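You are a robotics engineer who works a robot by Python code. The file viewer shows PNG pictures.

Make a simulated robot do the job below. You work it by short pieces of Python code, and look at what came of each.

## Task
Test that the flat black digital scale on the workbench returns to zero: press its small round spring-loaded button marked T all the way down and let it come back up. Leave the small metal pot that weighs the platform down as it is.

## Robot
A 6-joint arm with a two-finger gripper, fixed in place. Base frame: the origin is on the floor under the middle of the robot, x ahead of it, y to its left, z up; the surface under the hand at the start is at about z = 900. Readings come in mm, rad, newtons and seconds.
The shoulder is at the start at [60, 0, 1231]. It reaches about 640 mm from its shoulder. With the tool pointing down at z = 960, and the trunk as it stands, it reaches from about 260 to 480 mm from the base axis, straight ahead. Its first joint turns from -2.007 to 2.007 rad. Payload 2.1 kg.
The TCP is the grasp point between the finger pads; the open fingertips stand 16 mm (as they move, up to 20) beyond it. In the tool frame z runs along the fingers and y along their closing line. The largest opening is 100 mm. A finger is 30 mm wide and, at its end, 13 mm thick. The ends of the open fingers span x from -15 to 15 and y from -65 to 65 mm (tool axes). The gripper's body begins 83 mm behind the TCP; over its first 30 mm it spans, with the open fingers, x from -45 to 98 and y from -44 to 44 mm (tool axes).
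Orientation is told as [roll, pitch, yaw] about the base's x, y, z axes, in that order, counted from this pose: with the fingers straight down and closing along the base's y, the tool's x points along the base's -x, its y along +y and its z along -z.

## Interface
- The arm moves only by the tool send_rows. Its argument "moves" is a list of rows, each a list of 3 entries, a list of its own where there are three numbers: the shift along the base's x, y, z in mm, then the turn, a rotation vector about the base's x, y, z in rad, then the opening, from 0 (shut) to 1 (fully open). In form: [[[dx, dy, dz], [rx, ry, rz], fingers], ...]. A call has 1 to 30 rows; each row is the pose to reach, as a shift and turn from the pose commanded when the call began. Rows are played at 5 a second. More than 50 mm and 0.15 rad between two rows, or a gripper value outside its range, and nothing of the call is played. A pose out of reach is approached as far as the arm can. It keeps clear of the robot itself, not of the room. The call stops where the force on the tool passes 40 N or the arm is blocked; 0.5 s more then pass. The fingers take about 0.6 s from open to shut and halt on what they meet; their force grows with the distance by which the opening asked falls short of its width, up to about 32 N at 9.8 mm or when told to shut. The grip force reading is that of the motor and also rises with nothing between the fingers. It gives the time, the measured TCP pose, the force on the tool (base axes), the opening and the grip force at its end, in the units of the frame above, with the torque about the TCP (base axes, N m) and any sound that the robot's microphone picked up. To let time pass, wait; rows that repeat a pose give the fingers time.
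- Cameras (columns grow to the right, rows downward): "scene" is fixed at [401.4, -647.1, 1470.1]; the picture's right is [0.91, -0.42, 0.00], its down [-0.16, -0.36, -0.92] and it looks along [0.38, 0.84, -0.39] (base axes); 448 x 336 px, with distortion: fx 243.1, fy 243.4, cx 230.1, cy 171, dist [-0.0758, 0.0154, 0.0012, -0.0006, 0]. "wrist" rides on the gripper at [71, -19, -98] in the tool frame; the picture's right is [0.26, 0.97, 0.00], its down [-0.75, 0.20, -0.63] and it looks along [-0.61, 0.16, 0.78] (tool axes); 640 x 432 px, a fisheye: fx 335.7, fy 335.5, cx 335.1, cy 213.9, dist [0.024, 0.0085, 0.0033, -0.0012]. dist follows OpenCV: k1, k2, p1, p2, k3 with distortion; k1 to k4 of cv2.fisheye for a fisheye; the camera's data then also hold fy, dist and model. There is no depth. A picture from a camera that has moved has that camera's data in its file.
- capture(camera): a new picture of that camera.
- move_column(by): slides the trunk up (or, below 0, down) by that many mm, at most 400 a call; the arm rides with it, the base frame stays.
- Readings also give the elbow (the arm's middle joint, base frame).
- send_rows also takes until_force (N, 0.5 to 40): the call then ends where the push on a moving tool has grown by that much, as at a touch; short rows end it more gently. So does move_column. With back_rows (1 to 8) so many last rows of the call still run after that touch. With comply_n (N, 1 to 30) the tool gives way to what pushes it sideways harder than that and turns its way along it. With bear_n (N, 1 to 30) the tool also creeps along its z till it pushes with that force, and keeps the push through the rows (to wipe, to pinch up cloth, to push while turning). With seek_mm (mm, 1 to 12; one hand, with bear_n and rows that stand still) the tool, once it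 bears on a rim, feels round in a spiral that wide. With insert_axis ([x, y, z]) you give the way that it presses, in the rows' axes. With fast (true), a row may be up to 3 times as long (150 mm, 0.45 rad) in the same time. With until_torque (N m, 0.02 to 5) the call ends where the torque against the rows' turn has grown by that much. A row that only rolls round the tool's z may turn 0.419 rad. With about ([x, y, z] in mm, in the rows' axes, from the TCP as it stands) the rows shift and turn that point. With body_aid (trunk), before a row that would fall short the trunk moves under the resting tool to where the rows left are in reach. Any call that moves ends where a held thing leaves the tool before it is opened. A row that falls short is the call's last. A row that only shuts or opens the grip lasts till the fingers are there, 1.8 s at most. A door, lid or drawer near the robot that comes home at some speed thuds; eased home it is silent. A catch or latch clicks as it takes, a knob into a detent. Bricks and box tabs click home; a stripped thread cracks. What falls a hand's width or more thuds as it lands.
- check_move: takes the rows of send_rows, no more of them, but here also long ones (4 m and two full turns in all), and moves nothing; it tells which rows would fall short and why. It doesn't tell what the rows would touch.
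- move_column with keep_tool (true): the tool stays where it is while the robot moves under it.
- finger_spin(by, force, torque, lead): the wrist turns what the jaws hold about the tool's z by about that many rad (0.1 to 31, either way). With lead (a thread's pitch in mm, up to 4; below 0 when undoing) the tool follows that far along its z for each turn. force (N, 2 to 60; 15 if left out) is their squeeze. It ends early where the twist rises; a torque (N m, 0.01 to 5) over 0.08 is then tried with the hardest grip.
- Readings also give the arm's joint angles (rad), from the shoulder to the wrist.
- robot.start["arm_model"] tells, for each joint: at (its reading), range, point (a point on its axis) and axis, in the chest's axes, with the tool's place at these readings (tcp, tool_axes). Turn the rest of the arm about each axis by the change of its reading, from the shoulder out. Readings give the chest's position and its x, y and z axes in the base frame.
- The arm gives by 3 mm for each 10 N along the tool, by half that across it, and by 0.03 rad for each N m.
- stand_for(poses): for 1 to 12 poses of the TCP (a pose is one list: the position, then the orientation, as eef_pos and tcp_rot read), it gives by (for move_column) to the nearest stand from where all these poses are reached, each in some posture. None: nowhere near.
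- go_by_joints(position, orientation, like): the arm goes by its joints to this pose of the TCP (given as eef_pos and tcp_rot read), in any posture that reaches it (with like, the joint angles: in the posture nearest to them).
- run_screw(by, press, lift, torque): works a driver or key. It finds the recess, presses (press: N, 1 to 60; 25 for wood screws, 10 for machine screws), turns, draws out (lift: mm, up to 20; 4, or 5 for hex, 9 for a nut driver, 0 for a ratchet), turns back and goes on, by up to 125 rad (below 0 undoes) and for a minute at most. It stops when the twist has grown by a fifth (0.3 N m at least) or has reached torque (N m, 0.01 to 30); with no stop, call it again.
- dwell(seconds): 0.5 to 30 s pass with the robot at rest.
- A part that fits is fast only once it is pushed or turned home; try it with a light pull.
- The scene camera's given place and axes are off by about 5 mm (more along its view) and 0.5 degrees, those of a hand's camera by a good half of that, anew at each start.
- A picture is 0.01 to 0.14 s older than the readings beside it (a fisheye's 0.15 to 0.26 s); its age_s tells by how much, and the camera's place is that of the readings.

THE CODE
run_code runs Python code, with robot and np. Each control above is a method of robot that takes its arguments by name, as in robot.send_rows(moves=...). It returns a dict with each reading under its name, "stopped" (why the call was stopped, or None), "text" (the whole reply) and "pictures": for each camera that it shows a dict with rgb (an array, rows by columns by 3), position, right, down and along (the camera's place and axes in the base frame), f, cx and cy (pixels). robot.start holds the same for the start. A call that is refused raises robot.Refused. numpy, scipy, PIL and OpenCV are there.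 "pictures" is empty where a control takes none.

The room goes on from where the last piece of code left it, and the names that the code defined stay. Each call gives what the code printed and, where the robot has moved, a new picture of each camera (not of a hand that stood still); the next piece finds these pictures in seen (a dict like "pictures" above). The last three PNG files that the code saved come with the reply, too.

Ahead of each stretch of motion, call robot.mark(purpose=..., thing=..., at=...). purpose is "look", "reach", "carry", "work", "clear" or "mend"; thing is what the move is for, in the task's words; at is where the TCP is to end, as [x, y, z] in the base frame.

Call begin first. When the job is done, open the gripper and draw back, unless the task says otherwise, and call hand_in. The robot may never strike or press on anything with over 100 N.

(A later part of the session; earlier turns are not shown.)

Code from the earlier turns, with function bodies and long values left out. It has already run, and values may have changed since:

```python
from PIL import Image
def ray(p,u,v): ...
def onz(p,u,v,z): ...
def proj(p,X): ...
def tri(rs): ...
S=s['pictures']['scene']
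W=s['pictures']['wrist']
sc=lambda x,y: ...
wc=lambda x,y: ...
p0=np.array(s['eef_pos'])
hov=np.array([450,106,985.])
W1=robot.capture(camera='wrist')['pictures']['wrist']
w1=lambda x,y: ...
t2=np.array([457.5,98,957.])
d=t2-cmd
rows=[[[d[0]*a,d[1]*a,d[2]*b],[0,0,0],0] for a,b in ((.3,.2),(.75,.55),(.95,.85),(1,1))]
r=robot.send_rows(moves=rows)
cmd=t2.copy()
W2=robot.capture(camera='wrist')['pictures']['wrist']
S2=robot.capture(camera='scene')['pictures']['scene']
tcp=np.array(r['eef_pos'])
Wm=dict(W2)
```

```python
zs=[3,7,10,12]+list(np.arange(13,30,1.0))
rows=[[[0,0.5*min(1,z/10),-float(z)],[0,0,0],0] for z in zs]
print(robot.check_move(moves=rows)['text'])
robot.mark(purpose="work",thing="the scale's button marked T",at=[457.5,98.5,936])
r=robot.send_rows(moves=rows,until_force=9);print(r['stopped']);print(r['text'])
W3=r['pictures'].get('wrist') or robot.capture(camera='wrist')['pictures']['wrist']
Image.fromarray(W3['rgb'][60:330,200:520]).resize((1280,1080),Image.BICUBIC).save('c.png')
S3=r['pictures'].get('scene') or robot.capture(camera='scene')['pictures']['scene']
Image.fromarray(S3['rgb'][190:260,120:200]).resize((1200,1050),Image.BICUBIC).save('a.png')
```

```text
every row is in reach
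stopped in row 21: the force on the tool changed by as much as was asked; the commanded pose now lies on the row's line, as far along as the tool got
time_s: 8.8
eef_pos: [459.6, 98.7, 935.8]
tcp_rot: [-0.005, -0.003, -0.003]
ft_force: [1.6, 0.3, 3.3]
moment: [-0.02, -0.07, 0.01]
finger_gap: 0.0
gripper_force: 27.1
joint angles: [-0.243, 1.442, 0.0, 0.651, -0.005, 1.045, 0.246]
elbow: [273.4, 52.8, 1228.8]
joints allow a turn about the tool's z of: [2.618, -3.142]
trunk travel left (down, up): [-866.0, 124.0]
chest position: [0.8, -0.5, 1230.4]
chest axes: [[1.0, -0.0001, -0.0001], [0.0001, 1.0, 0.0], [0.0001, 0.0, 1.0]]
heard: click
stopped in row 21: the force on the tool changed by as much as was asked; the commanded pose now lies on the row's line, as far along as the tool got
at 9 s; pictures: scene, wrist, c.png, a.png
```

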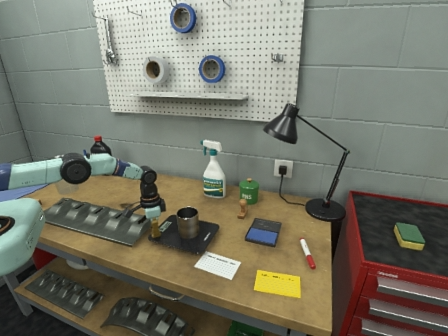

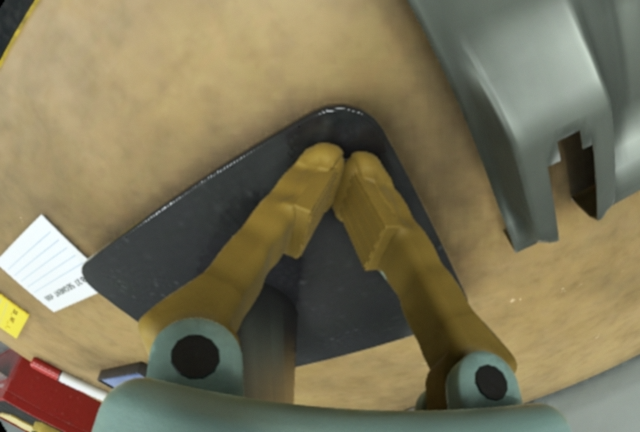

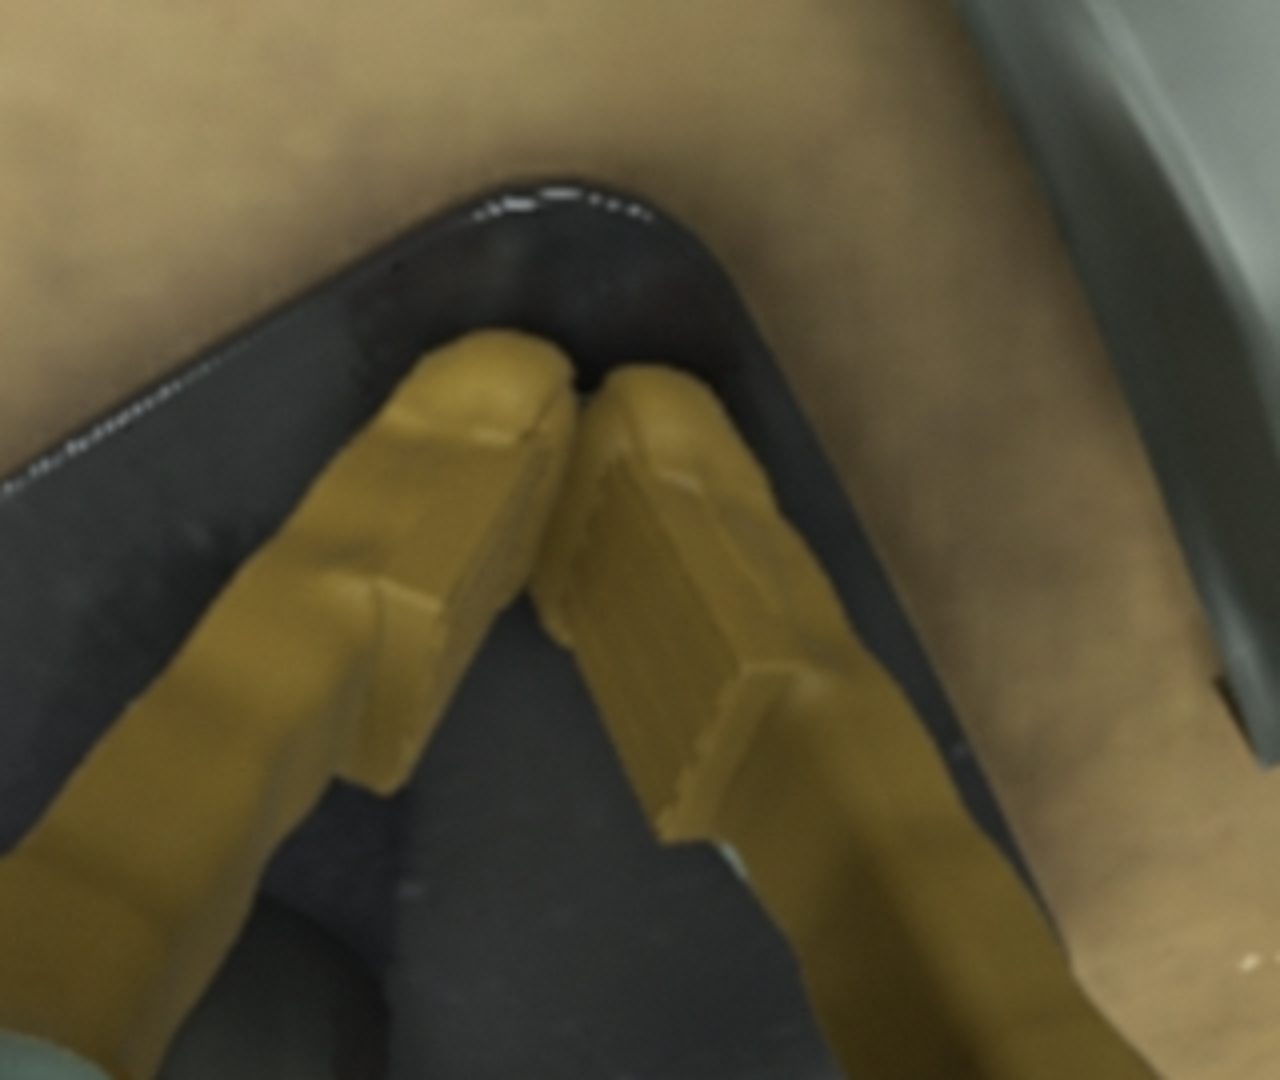

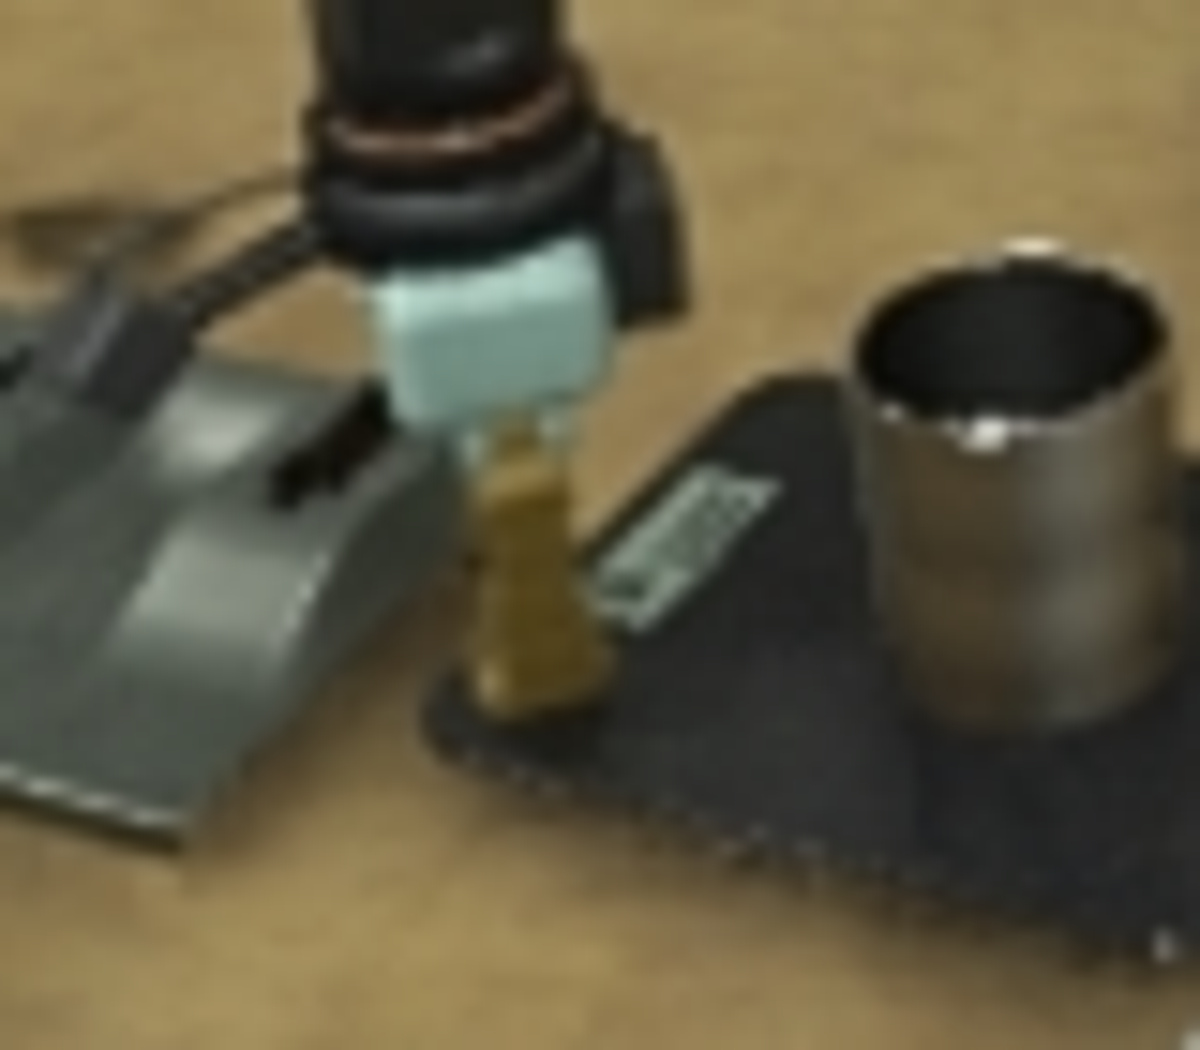

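```python
rows=[[[0,0,5],[0,0,0],0],[[0,0,17],[0,0,0],0],[[-3,0,38],[0,0,0],0],[[-11,1,62],[0,0,0],.35],[[-22,2,85],[0,0,0],.7],[[-33,3,102],[0,0,0],1],[[-40,4,111],[0,0,0],1],[[-43,4,114],[0,0,0],1]]
print(robot.check_move(moves=rows)['text'])
robot.mark(purpose="clear",thing="the scale's button marked T",at=[415,102.5,1050])
r=robot.send_rows(moves=rows);print(r['text'])
W4=robot.capture(camera='wrist')['pictures']['wrist']
Image.fromarray(W4['rgb'][90:290,220:460]).rotate(180).resize((1200,1000),Image.BICUBIC).save('c.png')
S4=robot.capture(camera='scene')['pictures']['scene']
Image.fromarray(np.hstack([S['rgb'][190:280,135:255],S4['rgb'][190:280,135:255]])).resize((1680,630),Image.BICUBIC).save('a.png')
```

```text
every row is in reach
time_s: 10.7
eef_pos: [414.8, 101.1, 1046.7]
tcp_rot: [0.0, 0.001, -0.002]
ft_force: [1.0, 0.2, -0.4]
moment: [0.03, 0.0, -0.01]
finger_gap: 99.5
gripper_force: 0.0
joint angles: [-0.278, 0.852, 0.0, 1.297, -0.002, 0.993, 0.281]
elbow: [236.0, 50.7, 1351.6]
joints allow a turn about the tool's z of: [2.618, -3.142]
trunk travel left (down, up): [-866.0, 124.0]
chest position: [0.7, -0.3, 1230.5]
chest axes: [[1.0, 0.0, 0.0], [0.0, 1.0, -0.0002], [0.0, 0.0002, 1.0]]
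at 11 s; pictures: scene, wrist, c.png, a.png
```

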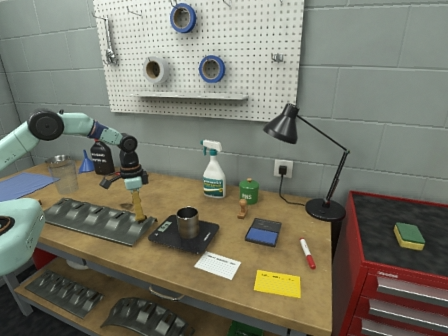

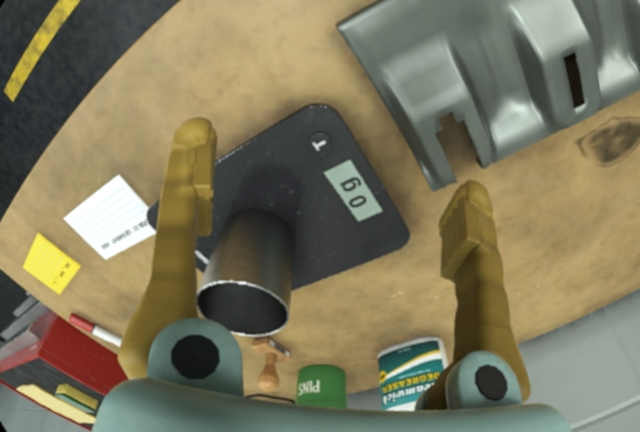

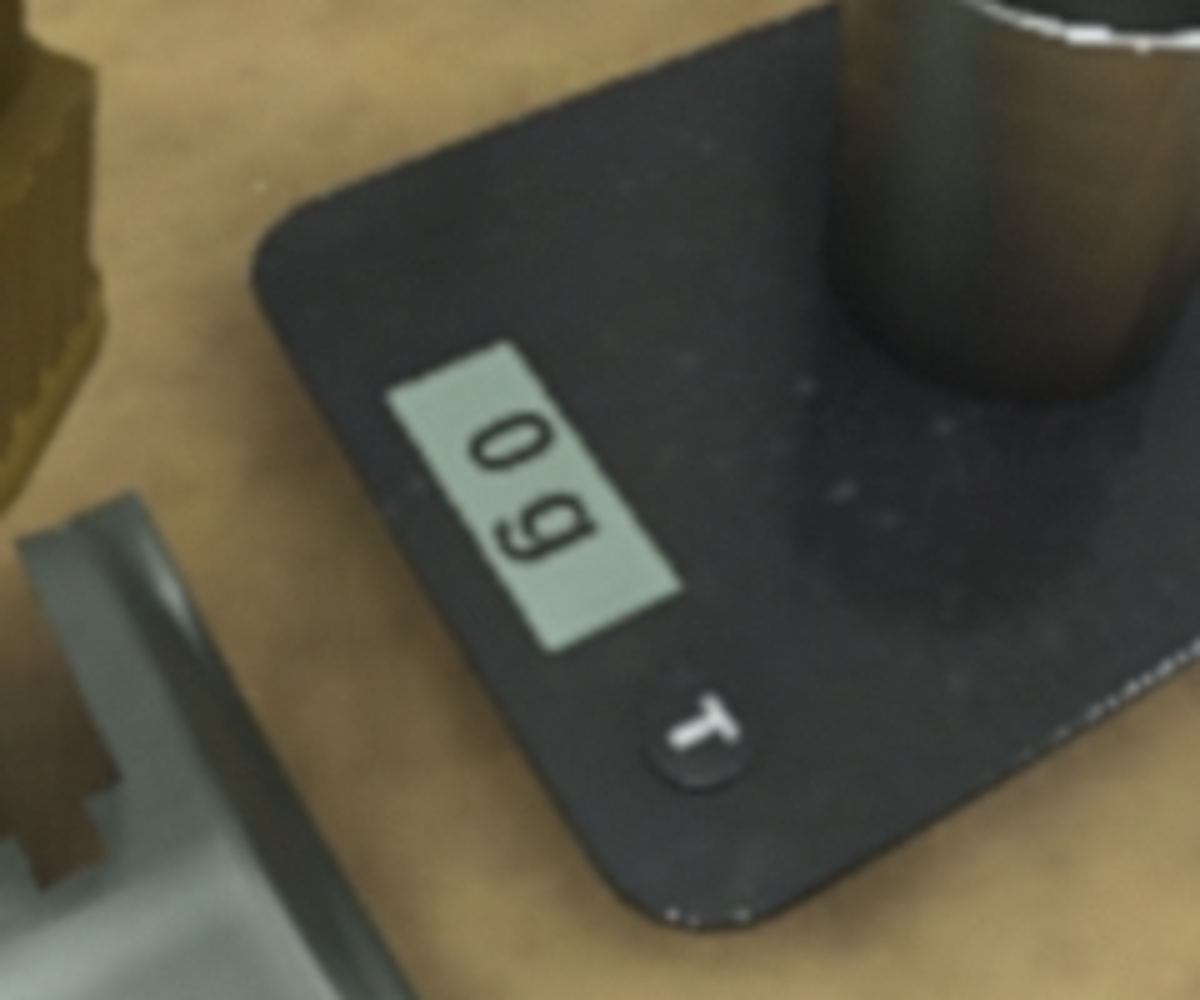

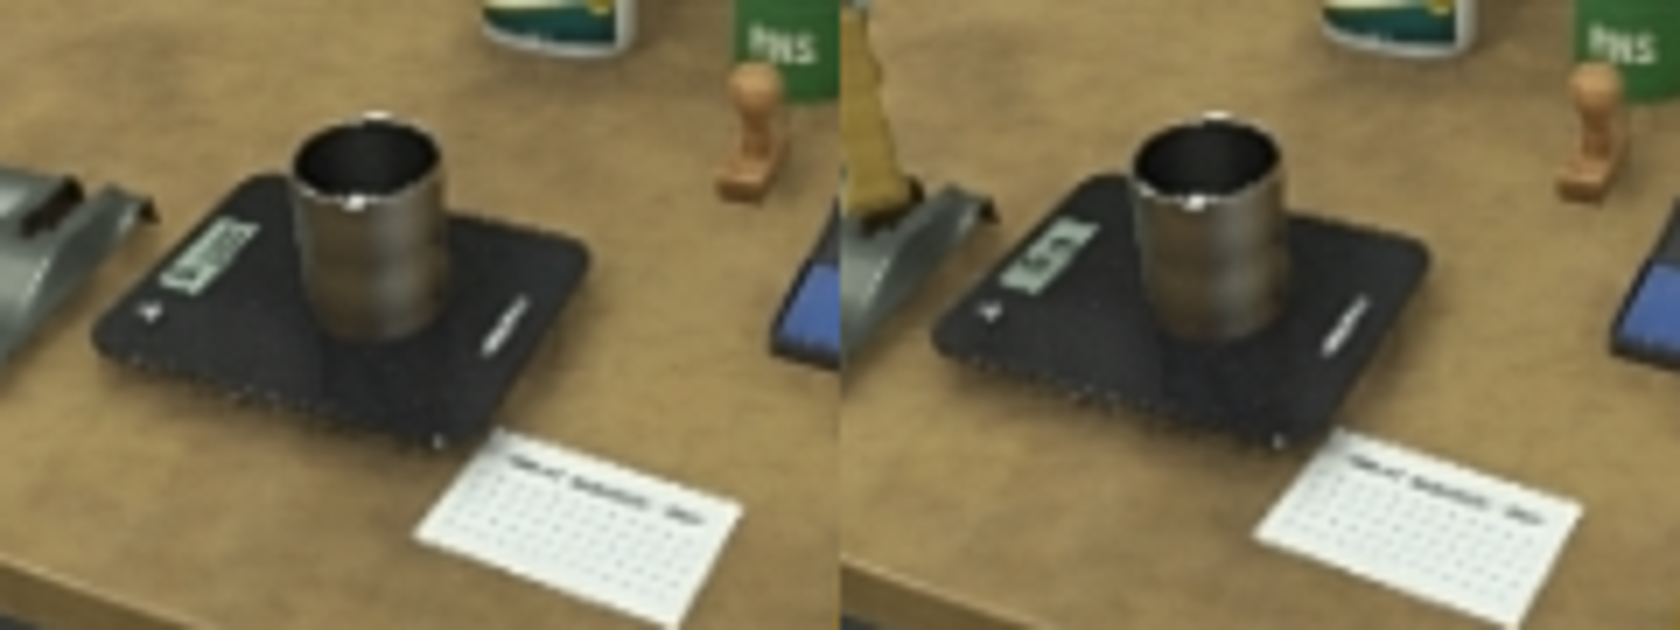

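Request:
hand_in()

```text
Handed in.
```

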